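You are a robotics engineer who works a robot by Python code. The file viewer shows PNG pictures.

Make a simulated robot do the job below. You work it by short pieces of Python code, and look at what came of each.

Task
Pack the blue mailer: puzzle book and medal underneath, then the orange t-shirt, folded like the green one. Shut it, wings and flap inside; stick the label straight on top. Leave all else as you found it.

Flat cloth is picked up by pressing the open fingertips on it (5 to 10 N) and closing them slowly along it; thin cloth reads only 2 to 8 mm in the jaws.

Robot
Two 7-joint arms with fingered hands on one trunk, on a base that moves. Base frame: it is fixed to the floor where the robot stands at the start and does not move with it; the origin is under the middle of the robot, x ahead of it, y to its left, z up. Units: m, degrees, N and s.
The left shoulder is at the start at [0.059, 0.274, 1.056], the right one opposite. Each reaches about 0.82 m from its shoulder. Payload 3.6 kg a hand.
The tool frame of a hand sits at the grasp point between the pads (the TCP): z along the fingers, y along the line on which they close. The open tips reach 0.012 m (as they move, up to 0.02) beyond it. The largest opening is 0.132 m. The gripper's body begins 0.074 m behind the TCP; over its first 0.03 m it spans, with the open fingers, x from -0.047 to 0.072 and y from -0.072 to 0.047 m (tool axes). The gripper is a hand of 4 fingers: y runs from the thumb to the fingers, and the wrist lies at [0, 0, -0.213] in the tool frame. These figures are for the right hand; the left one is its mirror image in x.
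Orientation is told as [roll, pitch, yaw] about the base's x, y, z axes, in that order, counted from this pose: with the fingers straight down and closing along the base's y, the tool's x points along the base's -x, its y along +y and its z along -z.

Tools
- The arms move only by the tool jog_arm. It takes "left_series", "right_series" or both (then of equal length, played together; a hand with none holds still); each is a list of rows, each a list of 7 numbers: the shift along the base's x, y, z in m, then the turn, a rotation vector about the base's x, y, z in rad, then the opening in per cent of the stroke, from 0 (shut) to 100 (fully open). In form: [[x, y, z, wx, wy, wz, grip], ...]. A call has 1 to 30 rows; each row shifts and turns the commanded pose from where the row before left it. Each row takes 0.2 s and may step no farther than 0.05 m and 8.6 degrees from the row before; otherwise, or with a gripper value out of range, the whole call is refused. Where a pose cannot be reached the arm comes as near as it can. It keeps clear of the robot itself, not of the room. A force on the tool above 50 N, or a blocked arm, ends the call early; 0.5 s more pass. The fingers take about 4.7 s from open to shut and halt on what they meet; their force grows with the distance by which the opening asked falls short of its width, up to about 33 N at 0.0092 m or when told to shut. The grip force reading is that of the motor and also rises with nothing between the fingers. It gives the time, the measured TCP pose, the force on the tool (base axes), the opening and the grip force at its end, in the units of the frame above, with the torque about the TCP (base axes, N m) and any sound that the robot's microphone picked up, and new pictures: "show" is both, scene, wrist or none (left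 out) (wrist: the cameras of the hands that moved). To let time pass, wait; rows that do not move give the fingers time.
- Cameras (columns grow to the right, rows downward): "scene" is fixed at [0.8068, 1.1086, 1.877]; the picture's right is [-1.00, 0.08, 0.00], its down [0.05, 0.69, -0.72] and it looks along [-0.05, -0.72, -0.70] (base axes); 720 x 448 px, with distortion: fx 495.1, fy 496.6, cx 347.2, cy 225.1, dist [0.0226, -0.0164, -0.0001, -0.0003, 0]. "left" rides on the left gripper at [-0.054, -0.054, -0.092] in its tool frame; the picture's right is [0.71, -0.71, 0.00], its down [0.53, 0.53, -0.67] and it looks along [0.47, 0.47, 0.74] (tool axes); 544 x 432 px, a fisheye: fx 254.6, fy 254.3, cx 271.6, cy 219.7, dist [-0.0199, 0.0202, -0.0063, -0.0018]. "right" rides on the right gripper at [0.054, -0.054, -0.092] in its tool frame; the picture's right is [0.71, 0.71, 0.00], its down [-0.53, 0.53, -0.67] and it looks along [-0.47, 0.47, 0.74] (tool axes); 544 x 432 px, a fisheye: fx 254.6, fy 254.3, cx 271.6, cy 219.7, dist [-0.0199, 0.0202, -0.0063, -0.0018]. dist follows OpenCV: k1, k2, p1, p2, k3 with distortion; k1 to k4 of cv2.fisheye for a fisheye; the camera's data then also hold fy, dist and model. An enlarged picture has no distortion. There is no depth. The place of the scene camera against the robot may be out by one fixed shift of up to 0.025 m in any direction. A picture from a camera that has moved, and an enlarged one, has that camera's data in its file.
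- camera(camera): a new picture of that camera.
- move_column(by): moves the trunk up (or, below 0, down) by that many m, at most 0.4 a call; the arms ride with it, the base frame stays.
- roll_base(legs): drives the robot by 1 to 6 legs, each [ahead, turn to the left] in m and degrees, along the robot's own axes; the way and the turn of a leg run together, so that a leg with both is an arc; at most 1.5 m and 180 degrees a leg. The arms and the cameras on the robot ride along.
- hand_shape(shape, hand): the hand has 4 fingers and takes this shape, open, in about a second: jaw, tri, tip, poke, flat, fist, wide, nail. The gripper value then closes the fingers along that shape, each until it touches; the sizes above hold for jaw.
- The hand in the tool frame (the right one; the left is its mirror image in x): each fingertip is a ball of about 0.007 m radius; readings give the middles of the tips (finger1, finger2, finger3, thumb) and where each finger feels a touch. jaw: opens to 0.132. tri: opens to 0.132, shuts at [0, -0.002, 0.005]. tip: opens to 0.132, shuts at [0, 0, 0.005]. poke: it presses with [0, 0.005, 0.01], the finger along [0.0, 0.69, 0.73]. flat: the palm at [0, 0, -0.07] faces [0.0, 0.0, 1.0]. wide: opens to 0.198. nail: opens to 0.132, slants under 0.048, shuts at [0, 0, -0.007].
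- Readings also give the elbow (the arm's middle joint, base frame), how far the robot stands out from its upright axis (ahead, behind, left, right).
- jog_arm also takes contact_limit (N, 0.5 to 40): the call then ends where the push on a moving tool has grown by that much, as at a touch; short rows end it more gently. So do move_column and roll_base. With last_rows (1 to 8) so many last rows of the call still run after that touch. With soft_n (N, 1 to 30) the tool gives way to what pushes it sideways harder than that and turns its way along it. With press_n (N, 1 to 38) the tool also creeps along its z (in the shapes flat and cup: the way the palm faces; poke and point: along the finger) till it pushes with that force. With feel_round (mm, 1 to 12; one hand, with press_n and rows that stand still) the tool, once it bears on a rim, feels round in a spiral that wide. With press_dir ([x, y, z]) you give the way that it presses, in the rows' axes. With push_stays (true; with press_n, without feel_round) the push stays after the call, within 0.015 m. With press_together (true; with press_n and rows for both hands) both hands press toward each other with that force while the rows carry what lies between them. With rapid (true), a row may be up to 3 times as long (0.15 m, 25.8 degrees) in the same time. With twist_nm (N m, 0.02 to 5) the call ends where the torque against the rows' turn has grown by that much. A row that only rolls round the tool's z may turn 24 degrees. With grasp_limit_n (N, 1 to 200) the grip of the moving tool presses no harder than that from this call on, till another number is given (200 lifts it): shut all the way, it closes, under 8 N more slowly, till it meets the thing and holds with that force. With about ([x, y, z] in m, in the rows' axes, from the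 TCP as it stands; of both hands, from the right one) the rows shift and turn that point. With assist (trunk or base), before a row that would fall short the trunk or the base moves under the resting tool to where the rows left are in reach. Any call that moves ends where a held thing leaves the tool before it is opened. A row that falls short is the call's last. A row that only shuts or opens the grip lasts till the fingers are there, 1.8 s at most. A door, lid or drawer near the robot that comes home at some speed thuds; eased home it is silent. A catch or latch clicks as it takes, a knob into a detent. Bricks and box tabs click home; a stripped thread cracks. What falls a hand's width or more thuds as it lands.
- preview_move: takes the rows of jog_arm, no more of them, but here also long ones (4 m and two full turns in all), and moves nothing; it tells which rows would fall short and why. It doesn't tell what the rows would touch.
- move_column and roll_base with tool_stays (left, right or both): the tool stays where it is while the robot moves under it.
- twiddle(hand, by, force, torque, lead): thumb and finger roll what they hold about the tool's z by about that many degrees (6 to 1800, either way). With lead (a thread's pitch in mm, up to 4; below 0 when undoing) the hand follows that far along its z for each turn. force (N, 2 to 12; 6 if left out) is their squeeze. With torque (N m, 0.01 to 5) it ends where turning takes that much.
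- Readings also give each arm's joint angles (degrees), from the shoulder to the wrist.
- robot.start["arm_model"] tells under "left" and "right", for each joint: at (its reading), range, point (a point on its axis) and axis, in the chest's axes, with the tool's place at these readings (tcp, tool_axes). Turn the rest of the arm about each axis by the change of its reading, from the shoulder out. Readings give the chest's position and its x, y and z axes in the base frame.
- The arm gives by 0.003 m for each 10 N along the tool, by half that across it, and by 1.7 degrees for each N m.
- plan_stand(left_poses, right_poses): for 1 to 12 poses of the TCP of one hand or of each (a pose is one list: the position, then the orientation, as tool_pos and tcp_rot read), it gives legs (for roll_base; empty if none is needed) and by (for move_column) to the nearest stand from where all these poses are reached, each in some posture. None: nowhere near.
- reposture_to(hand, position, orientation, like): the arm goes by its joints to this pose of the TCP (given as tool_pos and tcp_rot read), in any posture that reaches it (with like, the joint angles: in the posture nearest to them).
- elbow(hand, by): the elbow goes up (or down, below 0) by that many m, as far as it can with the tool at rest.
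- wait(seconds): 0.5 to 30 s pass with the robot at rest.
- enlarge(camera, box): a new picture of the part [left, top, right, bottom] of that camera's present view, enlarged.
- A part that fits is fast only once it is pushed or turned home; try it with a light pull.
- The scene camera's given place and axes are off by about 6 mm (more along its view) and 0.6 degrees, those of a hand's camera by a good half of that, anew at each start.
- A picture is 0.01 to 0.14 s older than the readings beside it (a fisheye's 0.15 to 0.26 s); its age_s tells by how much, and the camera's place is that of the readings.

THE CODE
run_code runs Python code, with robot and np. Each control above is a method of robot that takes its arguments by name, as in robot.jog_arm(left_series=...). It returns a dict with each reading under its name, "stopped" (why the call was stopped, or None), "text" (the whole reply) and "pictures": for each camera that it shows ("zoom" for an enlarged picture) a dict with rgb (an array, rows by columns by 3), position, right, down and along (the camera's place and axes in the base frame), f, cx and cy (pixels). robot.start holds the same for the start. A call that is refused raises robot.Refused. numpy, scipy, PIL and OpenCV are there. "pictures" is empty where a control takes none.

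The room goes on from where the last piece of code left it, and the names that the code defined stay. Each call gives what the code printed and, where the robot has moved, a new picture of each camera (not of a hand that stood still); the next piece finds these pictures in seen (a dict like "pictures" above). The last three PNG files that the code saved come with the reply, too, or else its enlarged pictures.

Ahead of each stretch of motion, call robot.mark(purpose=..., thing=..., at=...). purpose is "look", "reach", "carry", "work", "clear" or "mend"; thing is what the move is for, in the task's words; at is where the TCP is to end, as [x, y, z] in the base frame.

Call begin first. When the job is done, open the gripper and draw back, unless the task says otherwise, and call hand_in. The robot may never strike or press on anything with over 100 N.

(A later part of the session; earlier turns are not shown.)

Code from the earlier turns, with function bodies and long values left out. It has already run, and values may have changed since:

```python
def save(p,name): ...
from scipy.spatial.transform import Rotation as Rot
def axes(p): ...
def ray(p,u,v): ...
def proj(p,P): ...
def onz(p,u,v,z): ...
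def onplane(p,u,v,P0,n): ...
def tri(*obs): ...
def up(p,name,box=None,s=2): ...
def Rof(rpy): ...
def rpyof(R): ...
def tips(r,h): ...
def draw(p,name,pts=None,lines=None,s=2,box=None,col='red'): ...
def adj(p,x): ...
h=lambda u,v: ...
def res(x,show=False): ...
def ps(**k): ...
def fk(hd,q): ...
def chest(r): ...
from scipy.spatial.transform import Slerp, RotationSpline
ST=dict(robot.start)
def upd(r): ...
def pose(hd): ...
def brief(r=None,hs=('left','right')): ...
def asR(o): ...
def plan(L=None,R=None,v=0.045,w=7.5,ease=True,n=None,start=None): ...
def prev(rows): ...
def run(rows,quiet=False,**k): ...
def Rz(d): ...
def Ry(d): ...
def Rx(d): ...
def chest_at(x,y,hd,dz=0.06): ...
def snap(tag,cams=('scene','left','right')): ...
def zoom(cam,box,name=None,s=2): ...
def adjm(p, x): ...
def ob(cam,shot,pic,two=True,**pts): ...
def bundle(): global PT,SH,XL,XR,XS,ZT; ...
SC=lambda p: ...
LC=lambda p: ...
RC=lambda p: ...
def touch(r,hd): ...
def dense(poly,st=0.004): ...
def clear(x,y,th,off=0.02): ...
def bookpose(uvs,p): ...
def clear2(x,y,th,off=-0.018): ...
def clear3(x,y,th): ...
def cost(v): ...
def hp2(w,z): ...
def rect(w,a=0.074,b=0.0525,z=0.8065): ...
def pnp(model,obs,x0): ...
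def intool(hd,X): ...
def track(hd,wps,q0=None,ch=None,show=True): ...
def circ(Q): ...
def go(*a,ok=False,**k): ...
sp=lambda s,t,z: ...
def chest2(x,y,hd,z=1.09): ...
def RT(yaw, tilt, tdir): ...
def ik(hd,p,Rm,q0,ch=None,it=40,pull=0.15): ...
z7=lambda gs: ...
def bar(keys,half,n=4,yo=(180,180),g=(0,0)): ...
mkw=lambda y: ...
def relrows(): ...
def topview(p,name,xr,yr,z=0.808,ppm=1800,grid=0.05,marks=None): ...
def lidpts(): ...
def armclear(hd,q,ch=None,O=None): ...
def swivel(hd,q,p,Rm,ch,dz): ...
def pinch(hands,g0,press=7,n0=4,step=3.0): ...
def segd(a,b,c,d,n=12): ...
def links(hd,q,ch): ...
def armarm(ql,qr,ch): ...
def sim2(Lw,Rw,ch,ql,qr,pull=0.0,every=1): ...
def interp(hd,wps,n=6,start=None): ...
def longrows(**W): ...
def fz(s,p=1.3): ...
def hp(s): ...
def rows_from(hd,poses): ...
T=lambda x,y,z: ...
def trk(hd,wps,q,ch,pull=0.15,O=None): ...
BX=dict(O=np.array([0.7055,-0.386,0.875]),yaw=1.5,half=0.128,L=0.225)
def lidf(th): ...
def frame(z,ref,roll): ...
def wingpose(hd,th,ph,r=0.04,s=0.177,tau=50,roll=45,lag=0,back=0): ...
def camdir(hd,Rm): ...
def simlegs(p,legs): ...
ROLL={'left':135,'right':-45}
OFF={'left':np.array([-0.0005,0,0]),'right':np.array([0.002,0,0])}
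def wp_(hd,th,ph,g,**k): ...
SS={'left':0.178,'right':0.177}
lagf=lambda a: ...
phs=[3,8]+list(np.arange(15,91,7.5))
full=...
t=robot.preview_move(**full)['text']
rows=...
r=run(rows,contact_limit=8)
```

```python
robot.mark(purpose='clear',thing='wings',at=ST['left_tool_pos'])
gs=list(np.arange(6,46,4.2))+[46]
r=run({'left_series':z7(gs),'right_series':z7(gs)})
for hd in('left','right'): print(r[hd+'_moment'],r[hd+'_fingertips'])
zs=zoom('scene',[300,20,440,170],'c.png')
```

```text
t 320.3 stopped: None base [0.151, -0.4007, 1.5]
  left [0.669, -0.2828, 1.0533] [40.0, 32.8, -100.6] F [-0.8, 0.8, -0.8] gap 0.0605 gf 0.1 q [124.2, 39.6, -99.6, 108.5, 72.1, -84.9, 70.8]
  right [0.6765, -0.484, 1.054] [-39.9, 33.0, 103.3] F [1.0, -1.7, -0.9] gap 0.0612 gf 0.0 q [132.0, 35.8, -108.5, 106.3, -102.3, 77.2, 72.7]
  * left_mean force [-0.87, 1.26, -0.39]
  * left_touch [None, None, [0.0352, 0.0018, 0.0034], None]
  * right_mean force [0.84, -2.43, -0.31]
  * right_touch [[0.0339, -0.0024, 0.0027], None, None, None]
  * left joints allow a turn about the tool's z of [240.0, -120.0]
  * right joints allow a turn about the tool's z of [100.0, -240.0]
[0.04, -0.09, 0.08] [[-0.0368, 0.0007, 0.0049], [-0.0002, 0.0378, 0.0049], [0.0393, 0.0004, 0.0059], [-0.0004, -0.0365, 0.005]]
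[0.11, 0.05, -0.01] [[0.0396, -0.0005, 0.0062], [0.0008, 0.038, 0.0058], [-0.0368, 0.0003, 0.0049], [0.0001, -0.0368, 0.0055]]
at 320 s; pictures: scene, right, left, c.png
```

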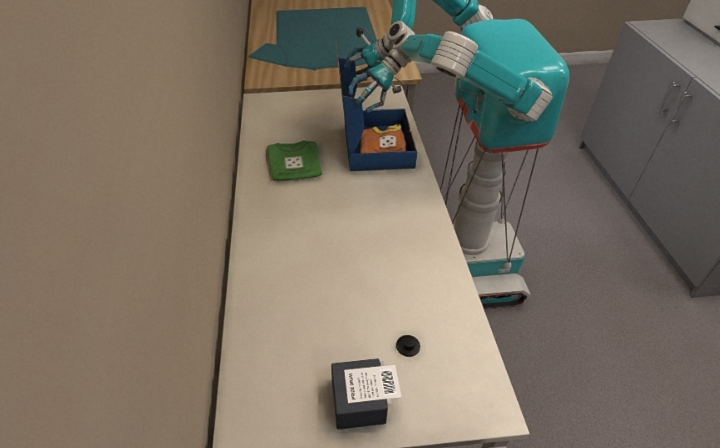

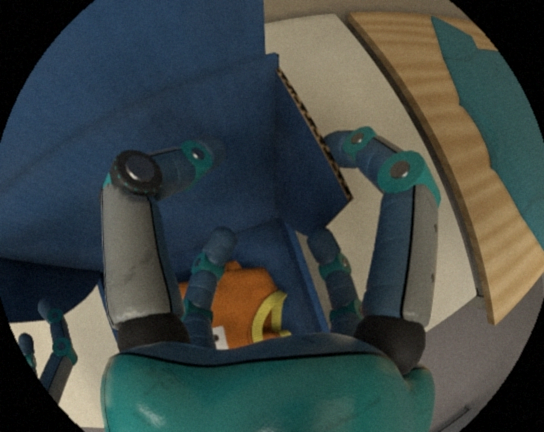

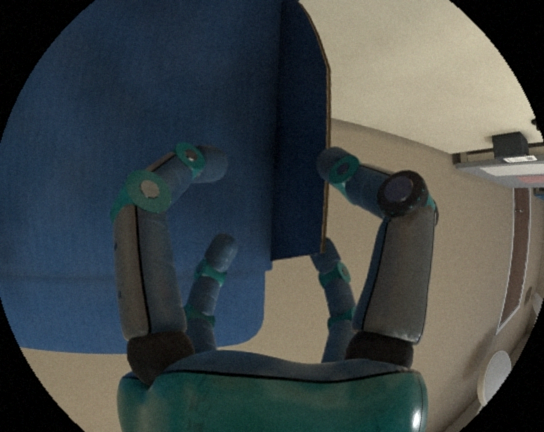

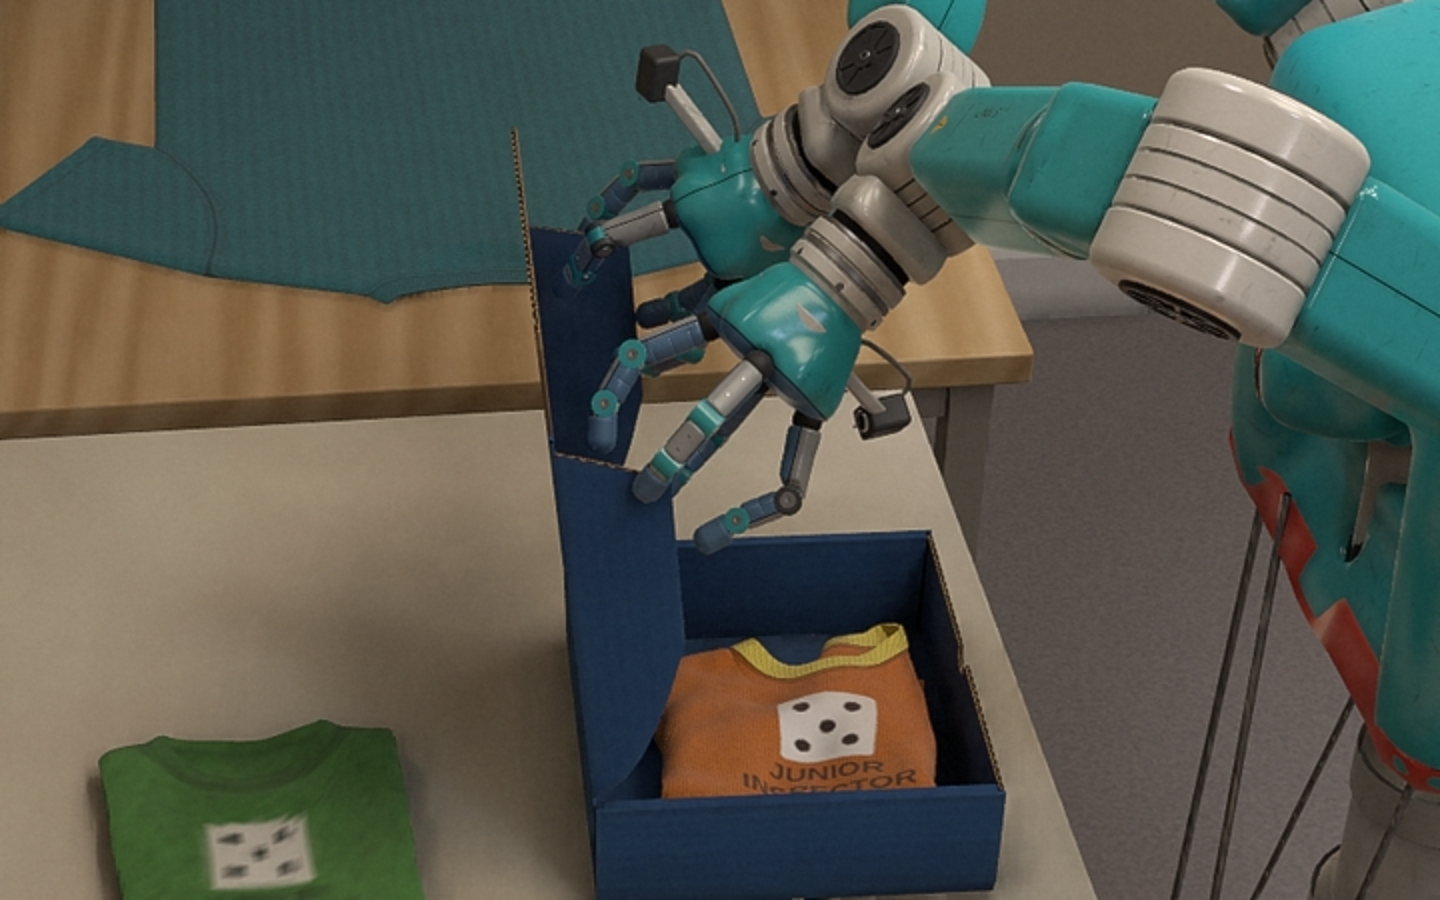

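```python
BX['L']=0.2235
def flappose(hd,th,ph,r=0.04,a0=0.04,tau=60,roll=45,lag=0,back=0,up_=0):
    sg=1 if hd=='left' else -1; u,n,e=lidf(th); a=e*sg
    W=lambda x:(np.cos(np.radians(x))*u+np.sin(np.radians(x))*n,np.cos(np.radians(x))*n-np.sin(np.radians(x))*u)
    w,m=W(ph); p=BX['O']+BX['L']*u+a0*a+(r+up_)*w
    w2,m2=W(ph-lag); z=-(np.sin(np.radians(tau))*w2+np.cos(np.radians(tau))*a)
    return p-(0.005+back)*z,frame(z,-m2,roll*sg)
def abpose(hd,th,ya=0.0005,na=0.040,s=0.158,al=16,roll=45,g=44,out=0):
    sg=1 if hd=='left' else -1; u,n,e=lidf(th); e=e*sg; a=np.radians(al)
    z=-e*np.cos(a)+n*np.sin(a); f=n*np.cos(a)+e*np.sin(a); d=(0.007+0.00066*g)/2**.5
    A=BX['O']+(BX['half']+ya+out)*e+s*u+na*n
    return A-d*f-0.005*z,frame(z,-f,roll*sg)
ch=chest(ST); Q0={}
for hd in('left','right'):
    Q0[hd]=trk(hd,[wp_(hd,90,110,46,lag=14),wp_(hd,90,85,46,lag=10,back=0.065)],ST[hd+'_joint angles'],ch,pull=0)
for roll in (45,-45,135,-135):
    print('AB roll',roll,camdir('left',abpose('left',90,roll=roll)[1]))
    trk('left',[abpose('left',90,roll=roll,out=0.07)]+[abpose('left',t,roll=roll) for t in (90,55,24)],Q0['left'],ch,pull=0)
for roll in (45,-45,135,-135):
    print('flap roll',roll,camdir('right',flappose('right',90,0,roll=roll)[1]))
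    trk('right',[flappose('right',90,0,roll=roll,lag=-10,up_=0.05)]+[flappose('right',90,p,roll=roll,lag=l) for p,l in ((0,-10),(50,0),(97,0))],Q0['right'],ch,pull=0)
```

```text
l [ 0.661 -0.271  1.054] [  40.   33. -115.] q [ 123.   50. -100.  119.   65.  -75.   62.] err 0.0 elb [ 0.43 -0.03  1.29] lid 0.043
l [ 0.61  -0.241  1.096] [  40.   33. -136.] q [126.  71. -97. 133.  69. -60.  40.] err 0.0 elb [0.36 0.07 1.29] lid 0.065
r [ 0.669 -0.497  1.054] [-40.  33. 118.] q [ 131.   46. -109.  117. -112.   67.   66.] err 0.0 elb [ 0.44 -0.73  1.32] lid 0.04
r [ 0.62  -0.53   1.096] [-40.  33. 139.] q [ 136.   68. -109.  132. -111.   54.   44.] err 0.0 elb [ 0.38 -0.84  1.33] lid 0.064
AB roll 45 [-1.   0.3  0. ]
l [ 0.686 -0.188  1.032] [ 90. -45. 166.] q [ 67.  47. -50.  49. 163. -94. -45.] err 0.0 elb [0.45 0.04 1.04] lid 0.026
l [ 0.688 -0.258  1.032] [ 90. -45. 166.] q [ 68.  43. -52.  56. 163. -84. -44.] err 0.0 elb [0.46 0.02 1.04] lid -0.035
l [ 0.6   -0.26   0.995] [ 81. -11. 170.] q [ 60.  61. -56.  91. 160. -63. -76.] err 0.0 elb [0.4  0.1  1.04] lid -0.03
l [ 0.552 -0.261  0.925] [ 75.  19. 170.] q [  50.   67.  -58.  107.  153.  -47. -108.] err 0.0 elb [0.36 0.13 1.03] lid 0.05
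AB roll -45 [ 0. -0.  1.]
l [ 0.686 -0.188  1.032] [-90. -45. -14.] q [ 67.  47. -50.  49. 163. -94.  45.] err 0.0 elb [0.45 0.04 1.04] lid 0.014
l [ 0.688 -0.258  1.032] [-90. -45. -14.] q [ 68.  43. -52.  56. 163. -84.  46.] err 0.0 elb [0.46 0.02 1.04] lid -0.035
l [ 0.6   -0.26   0.995] [-50. -76. -51.] q [ 60.  61. -56.  91. 160. -63.  14.] err 0.0 elb [0.4  0.1  1.04] lid -0.03
l [ 0.552 -0.261  0.925] [  53.  -65. -151.] q [ 50.  67. -58. 107. 153. -47. -18.] err 0.0 elb [0.36 0.13 1.03] lid 0.05
AB roll 135 [ 0.  0. -1.]
l [ 0.686 -0.188  1.032] [ 90.  45. 166.] q [  65.   46.  -44.   49.  158.  -95. -132.] err 0.0001 elb [0.45 0.04 1.03] lid 0.032
l [ 0.688 -0.258  1.032] [ 90.  45. 166.] q [  66.   42.  -46.   55.  158.  -85. -131.] err 0.0 elb [0.46 0.02 1.02] lid -0.035
l [ 0.6   -0.26   0.995] [ 50.  76. 129.] q [  53.   56.  -44.   91.  150.  -66. -158.] err 0.0 elb [0.4  0.1  1.01] lid -0.03
l [ 0.552 -0.261  0.925] [-53.  65.  29.] q [  28.   42.  -18.  106.  116.  -71. -171.] err 0.0002 elb [0.33 0.07 0.89] lid 0.05
AB roll -135 [ 1.  -0.3  0. ]
l [ 0.686 -0.188  1.032] [-90.  45. -14.] q [ 59.  35. -13.  49. -48. 103. -31.] err 0.0001 elb [0.45 0.01 0.99] lid 0.033
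l [ 0.688 -0.258  1.032] [-90.  45. -14.] q [ 59.  29. -14.  55. -51.  94. -29.] err 0.0 elb [ 0.46 -0.02  0.97] lid -0.035
l [ 0.6   -0.26   0.995] [-81.  11. -10.] q [ 41.  33. -10.  90. -61.  86. -48.] err 0.0 elb [0.39 0.02 0.91] lid -0.03
l [ 0.552 -0.261  0.925] [-75. -19. -10.] q [ 26.  32.  -8. 105. -73.  82. -77.] err 0.0 elb [0.32 0.03 0.86] lid 0.05
flap roll 45 [-1. -0. -0.]
r [ 0.706 -0.426  1.192] [ 29.  13. -37.] q [ 102.   29.  -35.   58.  -90.  100. -171.] err 0.0072 elb [ 0.51 -0.69  1.19] lid 0.026
r [ 0.706 -0.426  1.142] [ 29.  13. -37.] q [  95.   31.  -36.   67.  -91.   96. -171.] err 0.0023 elb [ 0.52 -0.71  1.16] lid -0.005
r [ 0.673 -0.426  1.126] [ 54. -18. -39.] q [  80.   41.  -38.  113. -123.   80. -159.] err 0.0 elb [ 0.5  -0.78  1.1 ] lid -0.003
r [ 0.663 -0.427  1.092] [ 99. -48. -65.] q [  50.   33.  -39.  131. -163.   61. -171.] err 0.1013 elb [ 0.45 -0.79  0.93] lid 0.04
flap roll -45 [-0.   0.9  0.5]
r [ 0.706 -0.426  1.192] [ -15.   28. -135.] q [121.  41. -85.  58. -47.  77. -92.] err 0.0 elb [ 0.47 -0.71  1.28] lid 0.031
r [ 0.706 -0.426  1.142] [ -15.   28. -135.] q [117.  43. -86.  67. -49.  70. -90.] err 0.0 elb [ 0.48 -0.73  1.27] lid -0.005
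r [ 0.673 -0.426  1.126] [  29.   50. -105.] q [ 129.   58. -103.  114. -109.   34.  -44.] err 0.0 elb [ 0.42 -0.8   1.31] lid -0.003
r [ 0.663 -0.427  1.092] [ 98.  41. -53.] q [  27.  -22.   -7.  127. -163.   59. -160.] err 0.0515 elb [ 0.31 -0.55  0.83] lid 0.04
flap roll 135 [ 0.  -0.9 -0.5]
r [ 0.706 -0.426  1.192] [ 15. -28.  45.] q [127.  41. -97.  58. -37.  74.  83.] err 0.0 elb [ 0.46 -0.71  1.3 ] lid 0.035
r [ 0.706 -0.426  1.142] [ 15. -28.  45.] q [124.  43. -98.  67. -38.  66.  85.] err 0.0 elb [ 0.46 -0.73  1.29] lid -0.005
r [ 0.673 -0.426  1.126] [-29. -50.  75.] q [ 147.   50. -127.  113. -113.   17.  152.] err 0.0 elb [ 0.38 -0.75  1.37] lid -0.003
r [ 0.663 -0.427  1.092] [-98. -41. 127.] q [  27.  -22.   -7.  127. -163.   59.   20.] err 0.0514 elb [ 0.31 -0.55  0.83] lid 0.04
flap roll -135 [1. 0. 0.]
r [ 0.706 -0.426  1.192] [-29. -13. 143.] q [124.  41. -91.  58. -42.  75.  -4.] err 0.0 elb [ 0.46 -0.71  1.29] lid 0.034
r [ 0.706 -0.426  1.142] [-29. -13. 143.] q [121.  43. -93.  67. -44.  68.  -3.] err 0.0 elb [ 0.47 -0.73  1.28] lid -0.005
r [ 0.673 -0.426  1.126] [-54.  18. 141.] q [ 138.   55. -115.  114. -109.   26.   52.] err 0.0 elb [ 0.4  -0.77  1.34] lid -0.003
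r [ 0.663 -0.427  1.092] [-99.  48. 115.] q [  27.  -22.   -7.  127. -163.   59.  -70.] err 0.0514 elb [ 0.31 -0.55  0.83] lid 0.04
at 320 s; pictures: none, as the robot has not moved
```

```python
def abpose(hd,th,ya=0.0005,na=0.040,s=0.182,al=17,be=25,roll=45,g=44,out=0):
    sg=1 if hd=='left' else -1; u,n,e=lidf(th); e=e*sg; a=np.radians(al); b=np.radians(be)
    z0=-e*np.cos(a)+n*np.sin(a); f=n*np.cos(a)+e*np.sin(a); d=(0.007+0.00066*g)/2**.5
    z=z0*np.cos(b)-u*np.sin(b); v=u*np.cos(b)+z0*np.sin(b)
    A=BX['O']+(BX['half']+ya+out)*e+s*u+na*n
    return A-d*f-d*v-0.005*z,frame(z,-f,roll*sg)
def sub(a,b,n=3):
    S=Slerp([0,1],Rot.from_matrix([a[1],b[1]])); return [(a[0]+(b[0]-a[0])*s,S(s).as_matrix()) for s in np.linspace(0,1,n+1)[1:]]
rel={hd:[wp_(hd,90,110,46,lag=14),wp_(hd,90,85,46,lag=10,back=0.065)] for hd in('left','right')}
for roll in (135,-45,45):
    print('AB roll',roll,camdir('left',abpose('left',90,roll=roll)[1]))
    W_=[abpose('left',90,roll=roll,out=0.07)]+[abpose('left',t,roll=roll) for t in (90,55,24)]
    trk('left',W_,Q0['left'],ch,pull=0)
for tau in (75,90):
  for roll in (-45,-135):
    print('flap tau',tau,'roll',roll,camdir('right',flappose('right',90,0,roll=roll,tau=tau)[1]))
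    W_=[flappose('right',90,0,roll=roll,lag=-10,up_=0.05,tau=tau)]+[flappose('right',90,p,roll=roll,lag=l,tau=tau) for p,l in ((0,-10),(30,0),(60,0),(80,2),(95,5))]
    trk('right',W_[::2]+W_[-1:],Q0['right'],ch,pull=0)
    print(robot.preview_move(**longrows(left=rel['left']+[rel['left'][-1]]*0+[abpose('left',90,roll=135,out=0.09)]*6,right=rel['right']+W_))['text'][:330])
```

```text
AB roll 135 [ 0.1  0.4 -0.9]
l [ 0.689 -0.178  1.035] [ 57.  40. 142.] q [  82.   54.  -68.   53.  155.  -92. -134.] err 0.0 elb [0.45 0.05 1.11] lid 0.032
l [ 0.691 -0.248  1.035] [ 57.  40. 142.] q [  83.   50.  -69.   58.  155.  -83. -129.] err 0.0 elb [0.47 0.03 1.11] lid -0.031
l [ 0.601 -0.251  0.999] [ 10.  60. 105.] q [  74.   74.  -67.  108.  143.  -45. -146.] err 0.0 elb [0.38 0.13 1.12] lid -0.027
l [ 0.55  -0.252  0.929] [-47.  53.  56.] q [  58.   81.  -70.  129.  120.  -13. -163.] err 0.0 elb [0.33 0.16 1.1 ] lid 0.071
AB roll -45 [-0.1 -0.4  0.9]
l [ 0.689 -0.178  1.035] [-57. -40. -38.] q [ 86.  55. -78.  53. 162. -91.  43.] err 0.0 elb [0.45 0.05 1.13] lid 0.019
l [ 0.691 -0.248  1.035] [-57. -40. -38.] q [ 88.  51. -78.  58. 162. -82.  46.] err 0.0 elb [0.47 0.03 1.13] lid -0.031
l [ 0.601 -0.251  0.999] [-10. -60. -75.] q [ 88.  76. -87. 108. 157. -40.  22.] err 0.0 elb [0.38 0.12 1.17] lid -0.027
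l [ 0.55  -0.252  0.929] [  47.  -53. -124.] q [ 71.  82. -86. 129. 148.  -8.  -9.] err 0.0 elb [0.34 0.15 1.13] lid 0.071
AB roll 45 [-1.   0.3  0. ]
l [ 0.689 -0.178  1.035] [  57.  -40. -173.] q [ 85.  55. -75.  53. 161. -91. -46.] err 0.0 elb [0.45 0.05 1.13] lid 0.027
l [ 0.691 -0.248  1.035] [  57.  -40. -173.] q [ 87.  51. -76.  58. 160. -82. -42.] err 0.0 elb [0.47 0.03 1.13] lid -0.031
l [ 0.601 -0.251  0.999] [  60.   -5. -174.] q [ 84.  75. -81. 108. 153. -41. -64.] err 0.0 elb [0.38 0.13 1.15] lid -0.027
l [ 0.55  -0.252  0.929] [  63.   26. -173.] q [ 68.  82. -82. 129. 138.  -9. -90.] err 0.0 elb [0.34 0.16 1.12] lid 0.071
flap tau 75 roll -45 [-0.   1.   0.3]
r [ 0.706 -0.424  1.192] [  -3.   18. -133.] q [127.  31. -90.  46. -52.  89. -92.] err 0.0 elb [ 0.46 -0.66  1.3 ] lid 0.036
r [ 0.684 -0.425  1.136] [  13.   31. -126.] q [130.  46. -98.  90. -71.  59. -69.] err 0.0 elb [ 0.44 -0.73  1.32] lid 0.019
r [ 0.662 -0.425  1.105] [ 73.  47. -86.] q [ 131.   43. -112.  127. -153.   71.   -5.] err 0.0 elb [ 0.44 -0.72  1.32] lid 0.024
r [ 0.662 -0.425  1.094] [ 90.  45. -74.] q [ 143.   26. -133.  127. -163.   80.   22.] err 0.0002 elb [ 0.42 -0.62  1.35] lid 0.065
every row is in reach
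left fingertips at the last pose, as now bent (base frame): [[0.665, -0.145, 1.009], [0.659, -0.167, 1.057], [0.711, -0.183, 1.058], [0.715, -0.159, 1.009]]
right fingertips at the last pose, as now bent (base frame): [[0.66, -0.397, 1.121], [0.675, -0.449, 1.121], [0.674, -0.449, 1.068], [0.659, -0.398, 1.
flap tau 75 roll -135 [1. 0. 0.]
r [ 0.706 -0.424  1.192] [-18.  -3. 138.] q [129.  31. -96.  47. -47.  87.  -3.] err 0.0 elb [ 0.46 -0.65  1.3 ] lid 0.038
r [ 0.684 -0.425  1.136] [-31.  11. 137.] q [ 134.   45. -104.   90.  -66.   55.   19.] err 0.0 elb [ 0.43 -0.73  1.33] lid 0.019
r [ 0.662 -0.425  1.105] [-75.  41. 117.] q [ 137.   40. -118.  127. -153.   68.   92.] err 0.0 elb [ 0.43 -0.7   1.34] lid 0.024
r [ 0.662 -0.425  1.094] [-90.  45. 107.] q [ 143.   25. -133.  127. -163.   80.  112.] err 0.0002 elb [ 0.42 -0.62  1.35] lid 0.065
every row is in reach
left fingertips at the last pose, as now bent (base frame): [[0.665, -0.145, 1.009], [0.659, -0.167, 1.057], [0.711, -0.183, 1.058], [0.715, -0.159, 1.009]]
right fingertips at the last pose, as now bent (base frame): [[0.676, -0.449, 1.121], [0.675, -0.449, 1.067], [0.659, -0.398, 1.068], [0.659, -0.398, 1
flap tau 90 roll -45 [-0.  1.  0.]
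r [ 0.706 -0.423  1.192] [   7.    7. -133.] q [130.  17. -96.  27. -57. 102. -98.] err 0.0 elb [ 0.45 -0.58  1.29] lid 0.038
r [ 0.684 -0.424  1.136] [  22.   21. -129.] q [ 134.   37. -101.   82.  -72.   71.  -65.] err 0.0 elb [ 0.44 -0.68  1.33] lid 0.022
r [ 0.662 -0.424  1.105] [  73.   44. -100.] q [ 143.   29. -119.  120. -134.   76.    3.] err 0.0 elb [ 0.41 -0.63  1.35] lid 0.026
r [ 0.662 -0.424  1.094] [ 90.  45. -89.] q [ 140.   21. -123.  121. -143.   89.   13.] err 0.0 elb [ 0.43 -0.6   1.33] lid 0.068
every row is in reach
left fingertips at the last pose, as now bent (base frame): [[0.665, -0.145, 1.009], [0.659, -0.167, 1.057], [0.711, -0.183, 1.058], [0.715, -0.159, 1.009]]
right fingertips at the last pose, as now bent (base frame): [[0.667, -0.396, 1.121], [0.669, -0.45, 1.121], [0.667, -0.45, 1.068], [0.666, -0.397, 1.0
flap tau 90 roll -135 [1. 0. 0.]
r [ 0.706 -0.423  1.192] [ -7.   7. 136.] q [ 131.   17. -101.   27.  -53.  101.   -8.] err 0.0 elb [ 0.45 -0.58  1.29] lid 0.04
r [ 0.684 -0.424  1.136] [-22.  21. 132.] q [ 138.   36. -107.   82.  -68.   68.   23.] err 0.0 elb [ 0.43 -0.67  1.34] lid 0.022
r [ 0.662 -0.424  1.105] [-73.  44. 103.] q [ 149.   25. -124.  120. -132.   70.   98.] err 0.0 elb [ 0.39 -0.61  1.37] lid 0.026
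r [ 0.662 -0.424  1.094] [-90.  45.  92.] q [ 145.   17. -128.  121. -140.   85.  109.] err 0.0 elb [ 0.4  -0.57  1.34] lid 0.068
every row is in reach
left fingertips at the last pose, as now bent (base frame): [[0.665, -0.145, 1.009], [0.659, -0.167, 1.057], [0.711, -0.183, 1.058], [0.715, -0.159, 1.009]]
right fingertips at the last pose, as now bent (base frame): [[0.668, -0.451, 1.121], [0.669, -0.45, 1.067], [0.666, -0.397, 1.067], [0.666, -0.397, 1.
at 320 s; pictures: scene
```

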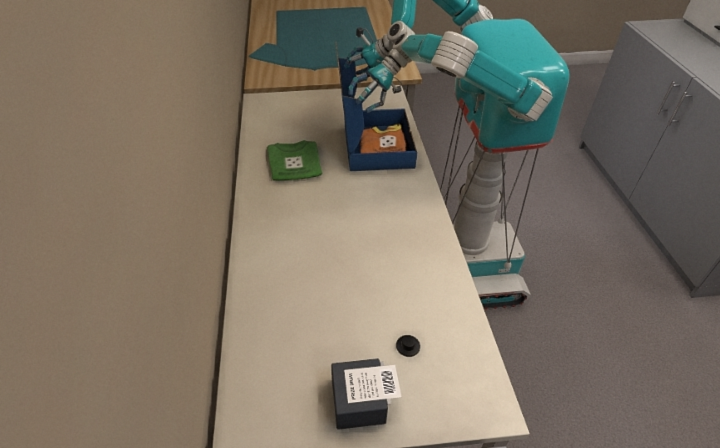

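```python
BX['O']=np.array([0.706,-0.376,0.874])
abL=abpose('left',90,roll=135,out=0.075); flR=flappose('right',90,0,roll=-45,tau=78,lag=-10,up_=0.062)
def mid(a,b,p,s,g): return (np.array(p),Slerp([0,1],Rot.from_matrix([a[1],b[1]]))(s).as_matrix(),g)
Lw=rel['left']+[mid(rel['left'][1],abL,(0.632,-0.15,1.085),0.6,45),abL+(44,)]
Rw=rel['right']+[mid(rel['right'][1],flR,(0.635,-0.485,1.195),0.55,38),flR+(32,)]
print(robot.preview_move(**longrows(left=Lw+[abpose('left',t,roll=135)+(44,) for t in (90,70,50,35,24)],right=Rw+[Rw[-1]]*5))['text'][:300])
robot.mark(purpose='reach',thing='flap',at=flappose('right',90,0,roll=-45,tau=78)[0].round(3).tolist())
r=go(L=Lw,R=Rw)
zs=zoom('scene',[300,20,440,170],'c.png')
zr=zoom('right',[150,30,400,330],'a.png'); zl=zoom('left',[120,0,420,330],'b.png')
```

```text
every row is in reach
left fingertips at the last pose, as now bent (base frame): [[0.565, -0.231, 0.898], [0.519, -0.253, 0.911], [0.539, -0.27, 0.959], [0.585, -0.245, 0.944]]
right fingertips at the last pose, as now bent (base frame): [[0.733, -0.387, 1.209], [0.735, -0.441, 1.197], [0.683, -0.4
rows 19 every row is in reach
left fingertips at the last pose, as now bent (base frame): [[0.666, -0.153, 1.009], [0.66, -0.174, 1.057], [0.712, -0.191, 1.058], [0.716, -0.167, 1.009]]
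right fingertips at the last pose, as now bent (base frame): [[0.733, -0.387, 1.209], [0.735, -0.441, 1.197], [0.683, -0.442, 1.189], [0.68, -0.39, 1.2]]
t 324.6 stopped: None base [0.1509, -0.4007, 1.5]
  left [0.6895, -0.1664, 1.0349] [56.2, 39.7, 141.3] F [-0.1, 0.2, 1.2] gap 0.0584 gf 0.0 q [78.6, 53.4, -59.9, 51.9, 149.2, -95.1, -131.6]
  right [0.7059, -0.4169, 1.2046] [-1.8, 15.6, -132.5] F [0.0, -0.7, -0.8] gap 0.0423 gf 0.0 q [128.3, 25.7, -90.3, 37.3, -52.9, 94.2, -94.3]
  * left joints allow a turn about the tool's z of [50.0, -310.0]
  * right joints allow a turn about the tool's z of [280.0, -80.0]
at 325 s; pictures: scene, right, left, c.png, a.png, b.png
```

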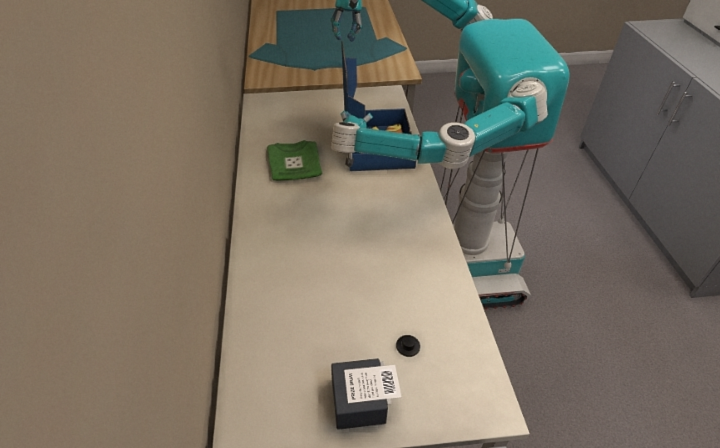

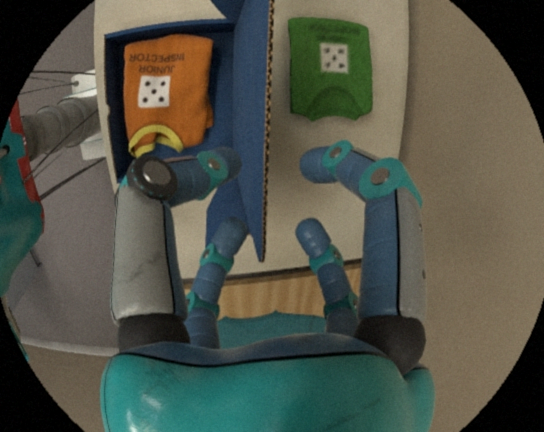

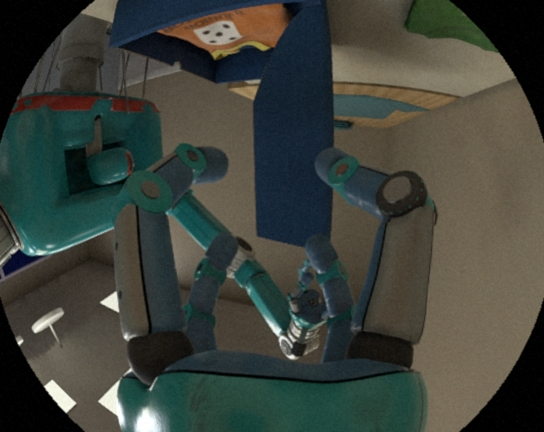

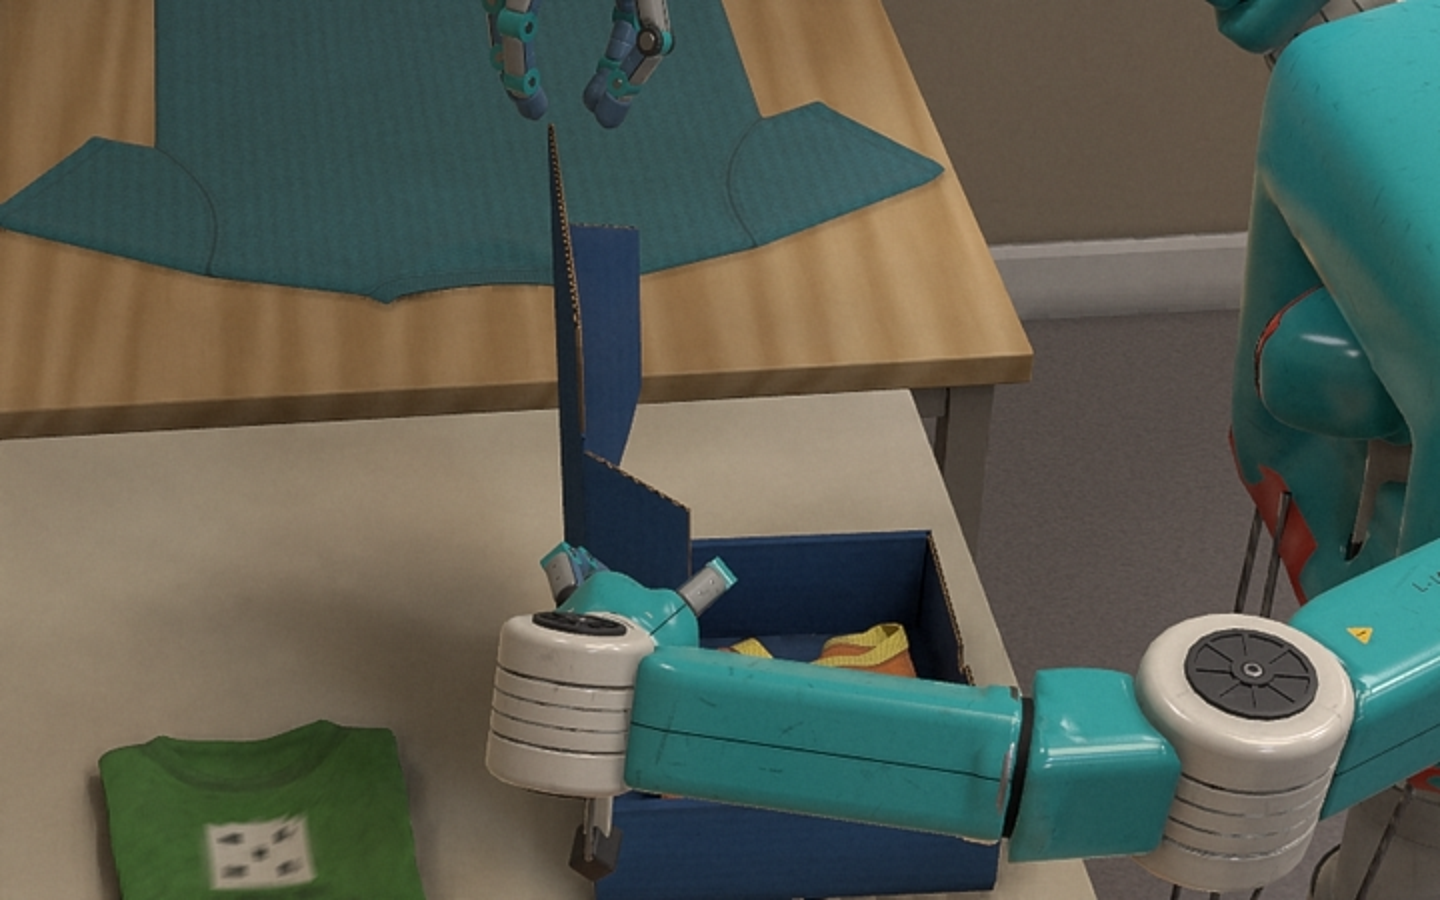

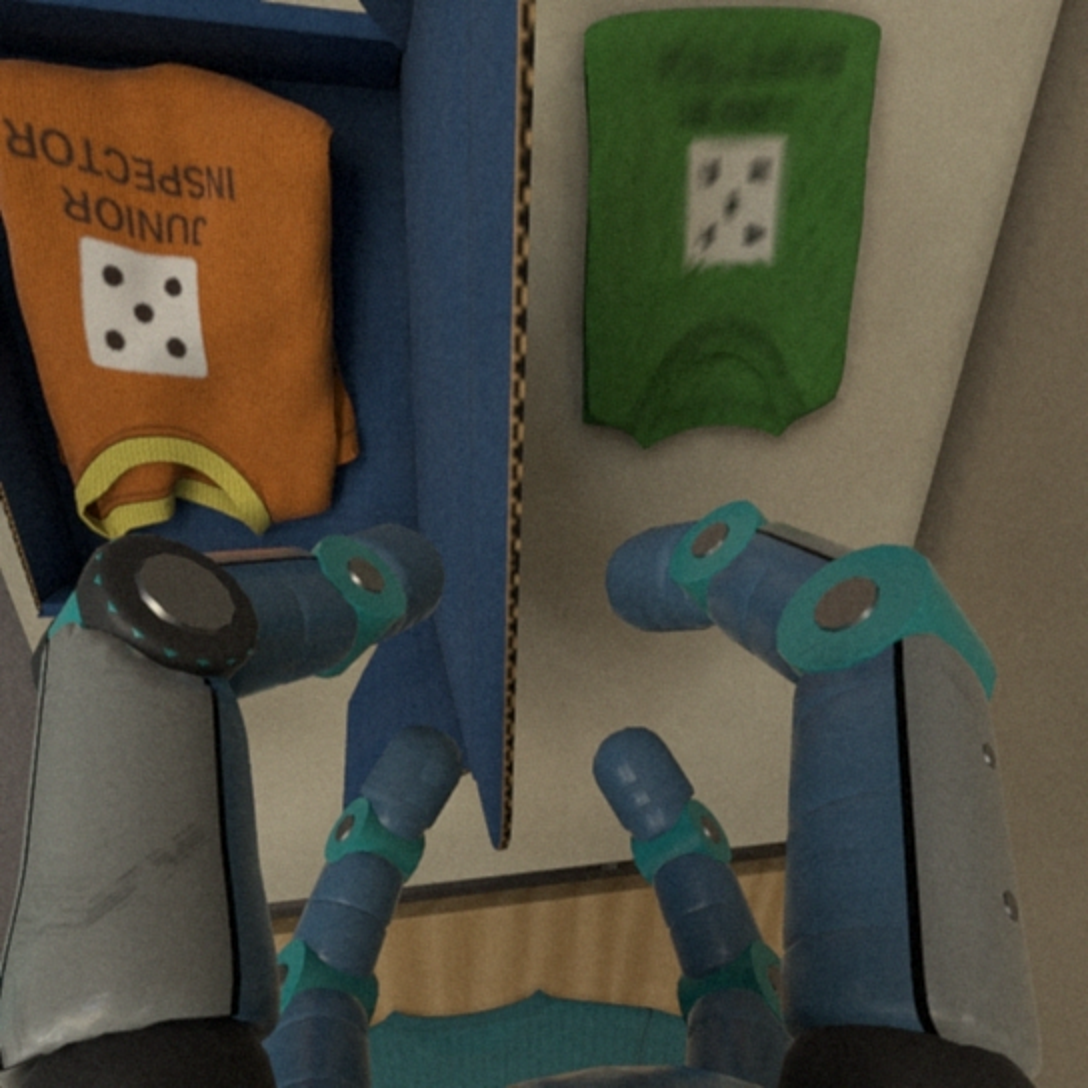

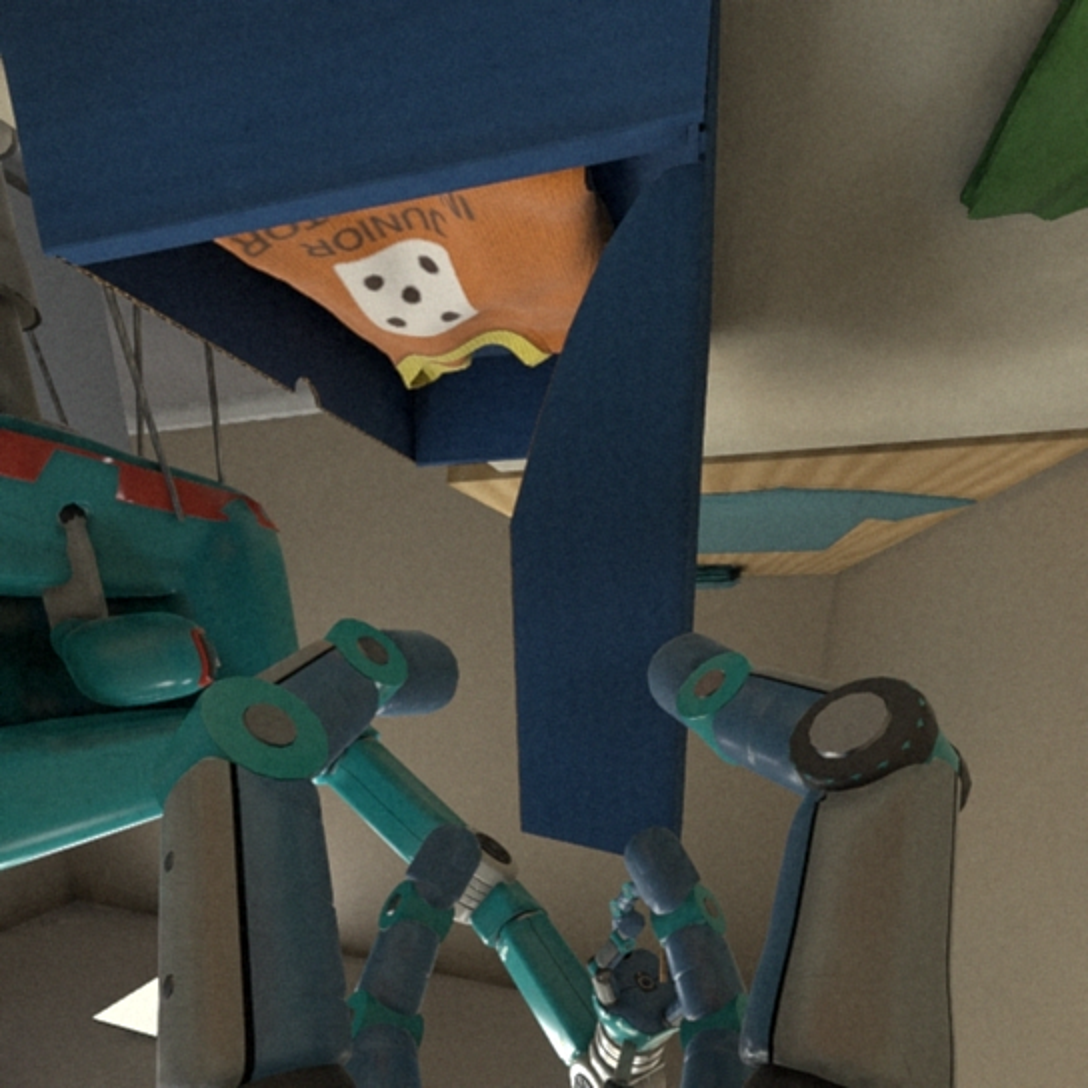

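```python
from scipy.optimize import least_squares
A=LC(zl);Bz=RC(zr);S=SC(zs)
def model(x,y,yaw,th,pl,pr,pf):
    Q=Rz(yaw); O=np.array([x,y,0.874]); t=np.radians(th)
    u=Q@[-np.cos(t),0,np.sin(t)]; n=Q@[-np.sin(t),0,-np.cos(t)]; e=Q[:,1]; f=-Q[:,0]; hf=0.1275; M={}
    for s,sg,ph in(('L',1,pl),('R',-1,pr)):
        w=np.cos(np.radians(ph))*e*sg+np.sin(np.radians(ph))*n; b=O+hf*sg*e
        M['h'+s]=b; M['wt'+s]=b+0.198*u+0.058*w; M['wm'+s]=b+0.097*u+0.058*w; M['wi'+s]=b+0.218*u; M['lt'+s]=b+0.2235*u
        wf=np.cos(np.radians(pf))*u+np.sin(np.radians(pf))*n; M['ft'+s]=O+0.2235*u+0.057*wf+0.111*sg*e
        M['F'+s]=O+0.227*f+0.137*sg*e; M['B'+s]=O-0.001*f+0.137*sg*e
        M['Fb'+s]=M['F'+s]-[0,0,0.070]; M['Bb'+s]=M['B'+s]-[0,0,0.070]
    return M
def mlines(M): return [[M[k] for k in ks.split()] for ks in ('FL BL BR FR FL','FL FbL BbL BL','hL wmL wtL wiL hL','hR wmR wtR wiR hR','hL ltL ltR hR','ltL ftL ftR ltR')]
def fitbox(obs,x0,free=(0,1,2,3,4,5,6)):
    x0=np.array(x0,float); free=list(free)
    def res(v):
        x=x0.copy(); x[free]=v; M=model(*x); out=[]
        for P,k,uv in obs:
            o,d=ray(P,*h(*uv)); q=M[k]-o; out+=list(q-d*(q@d))
        return out
    s=least_squares(res,x0[free],x_scale=np.array([.01,.01,3,3,10,10,10])[free]); x=x0.copy(); x[free]=s.x
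    print(x.round(4),[(k,round(1000*np.linalg.norm(e),1)) for (P,k,uv),e in zip(obs,s.fun.reshape(-1,3))]); return x
obs=[(S,'wtL',(690,510)),(S,'wiL',(586,452)),(S,'wtR',(638,226)),(S,'ftR',(551,124)),(S,'ftL',(577,322)),(S,'FR',(931,531)),(S,'BbL',(598,897)),
     (A,'wtL',(521,830)),(A,'wmL',(511,520)),(A,'FL',(44,252)),(A,'FR',(416,464)),(Bz,'ftR',(504,848)),(Bz,'wmR',(348,703))]
XB=fitbox(obs,[0.706,-0.376,1.5,90,60,60,0])
print(tri((A,*h(521,830)),(S,*h(690,510))),tri((Bz,*h(504,848)),(S,*h(551,124))))
M=model(*XB); draw(S,'a.png',lines=mlines(M)); draw(A,'b.png',lines=mlines(M)); draw(Bz,'c.png',lines=mlines(M))
```

```text
[ 0.7042 -0.3776 -0.5428 91.627  59.8211 63.586  -0.1533] [('wtL', np.float64(2.3)), ('wiL', np.float64(2.7)), ('wtR', np.float64(1.9)), ('ftR', np.float64(0.6)), ('ftL', np.float64(2.6)), ('FR', np.float64(1.6)), ('BbL', np.float64(6.3)), ('wtL', np.float64(4.4)), ('wmL', np.float64(1.9)), ('FL', np.float64(0.7)), ('FR', np.float64(1.8)), ('ftR', np.float64(1.0)), ('wmR', np.float64(1.1))]
(array([ 0.6607, -0.2229,  1.0695]), [0.0005, 0.0005]) (array([ 0.711 , -0.4875,  1.1544]), [0.0001, 0.0001])
at 325 s; pictures: a.png, b.png, c.png
```

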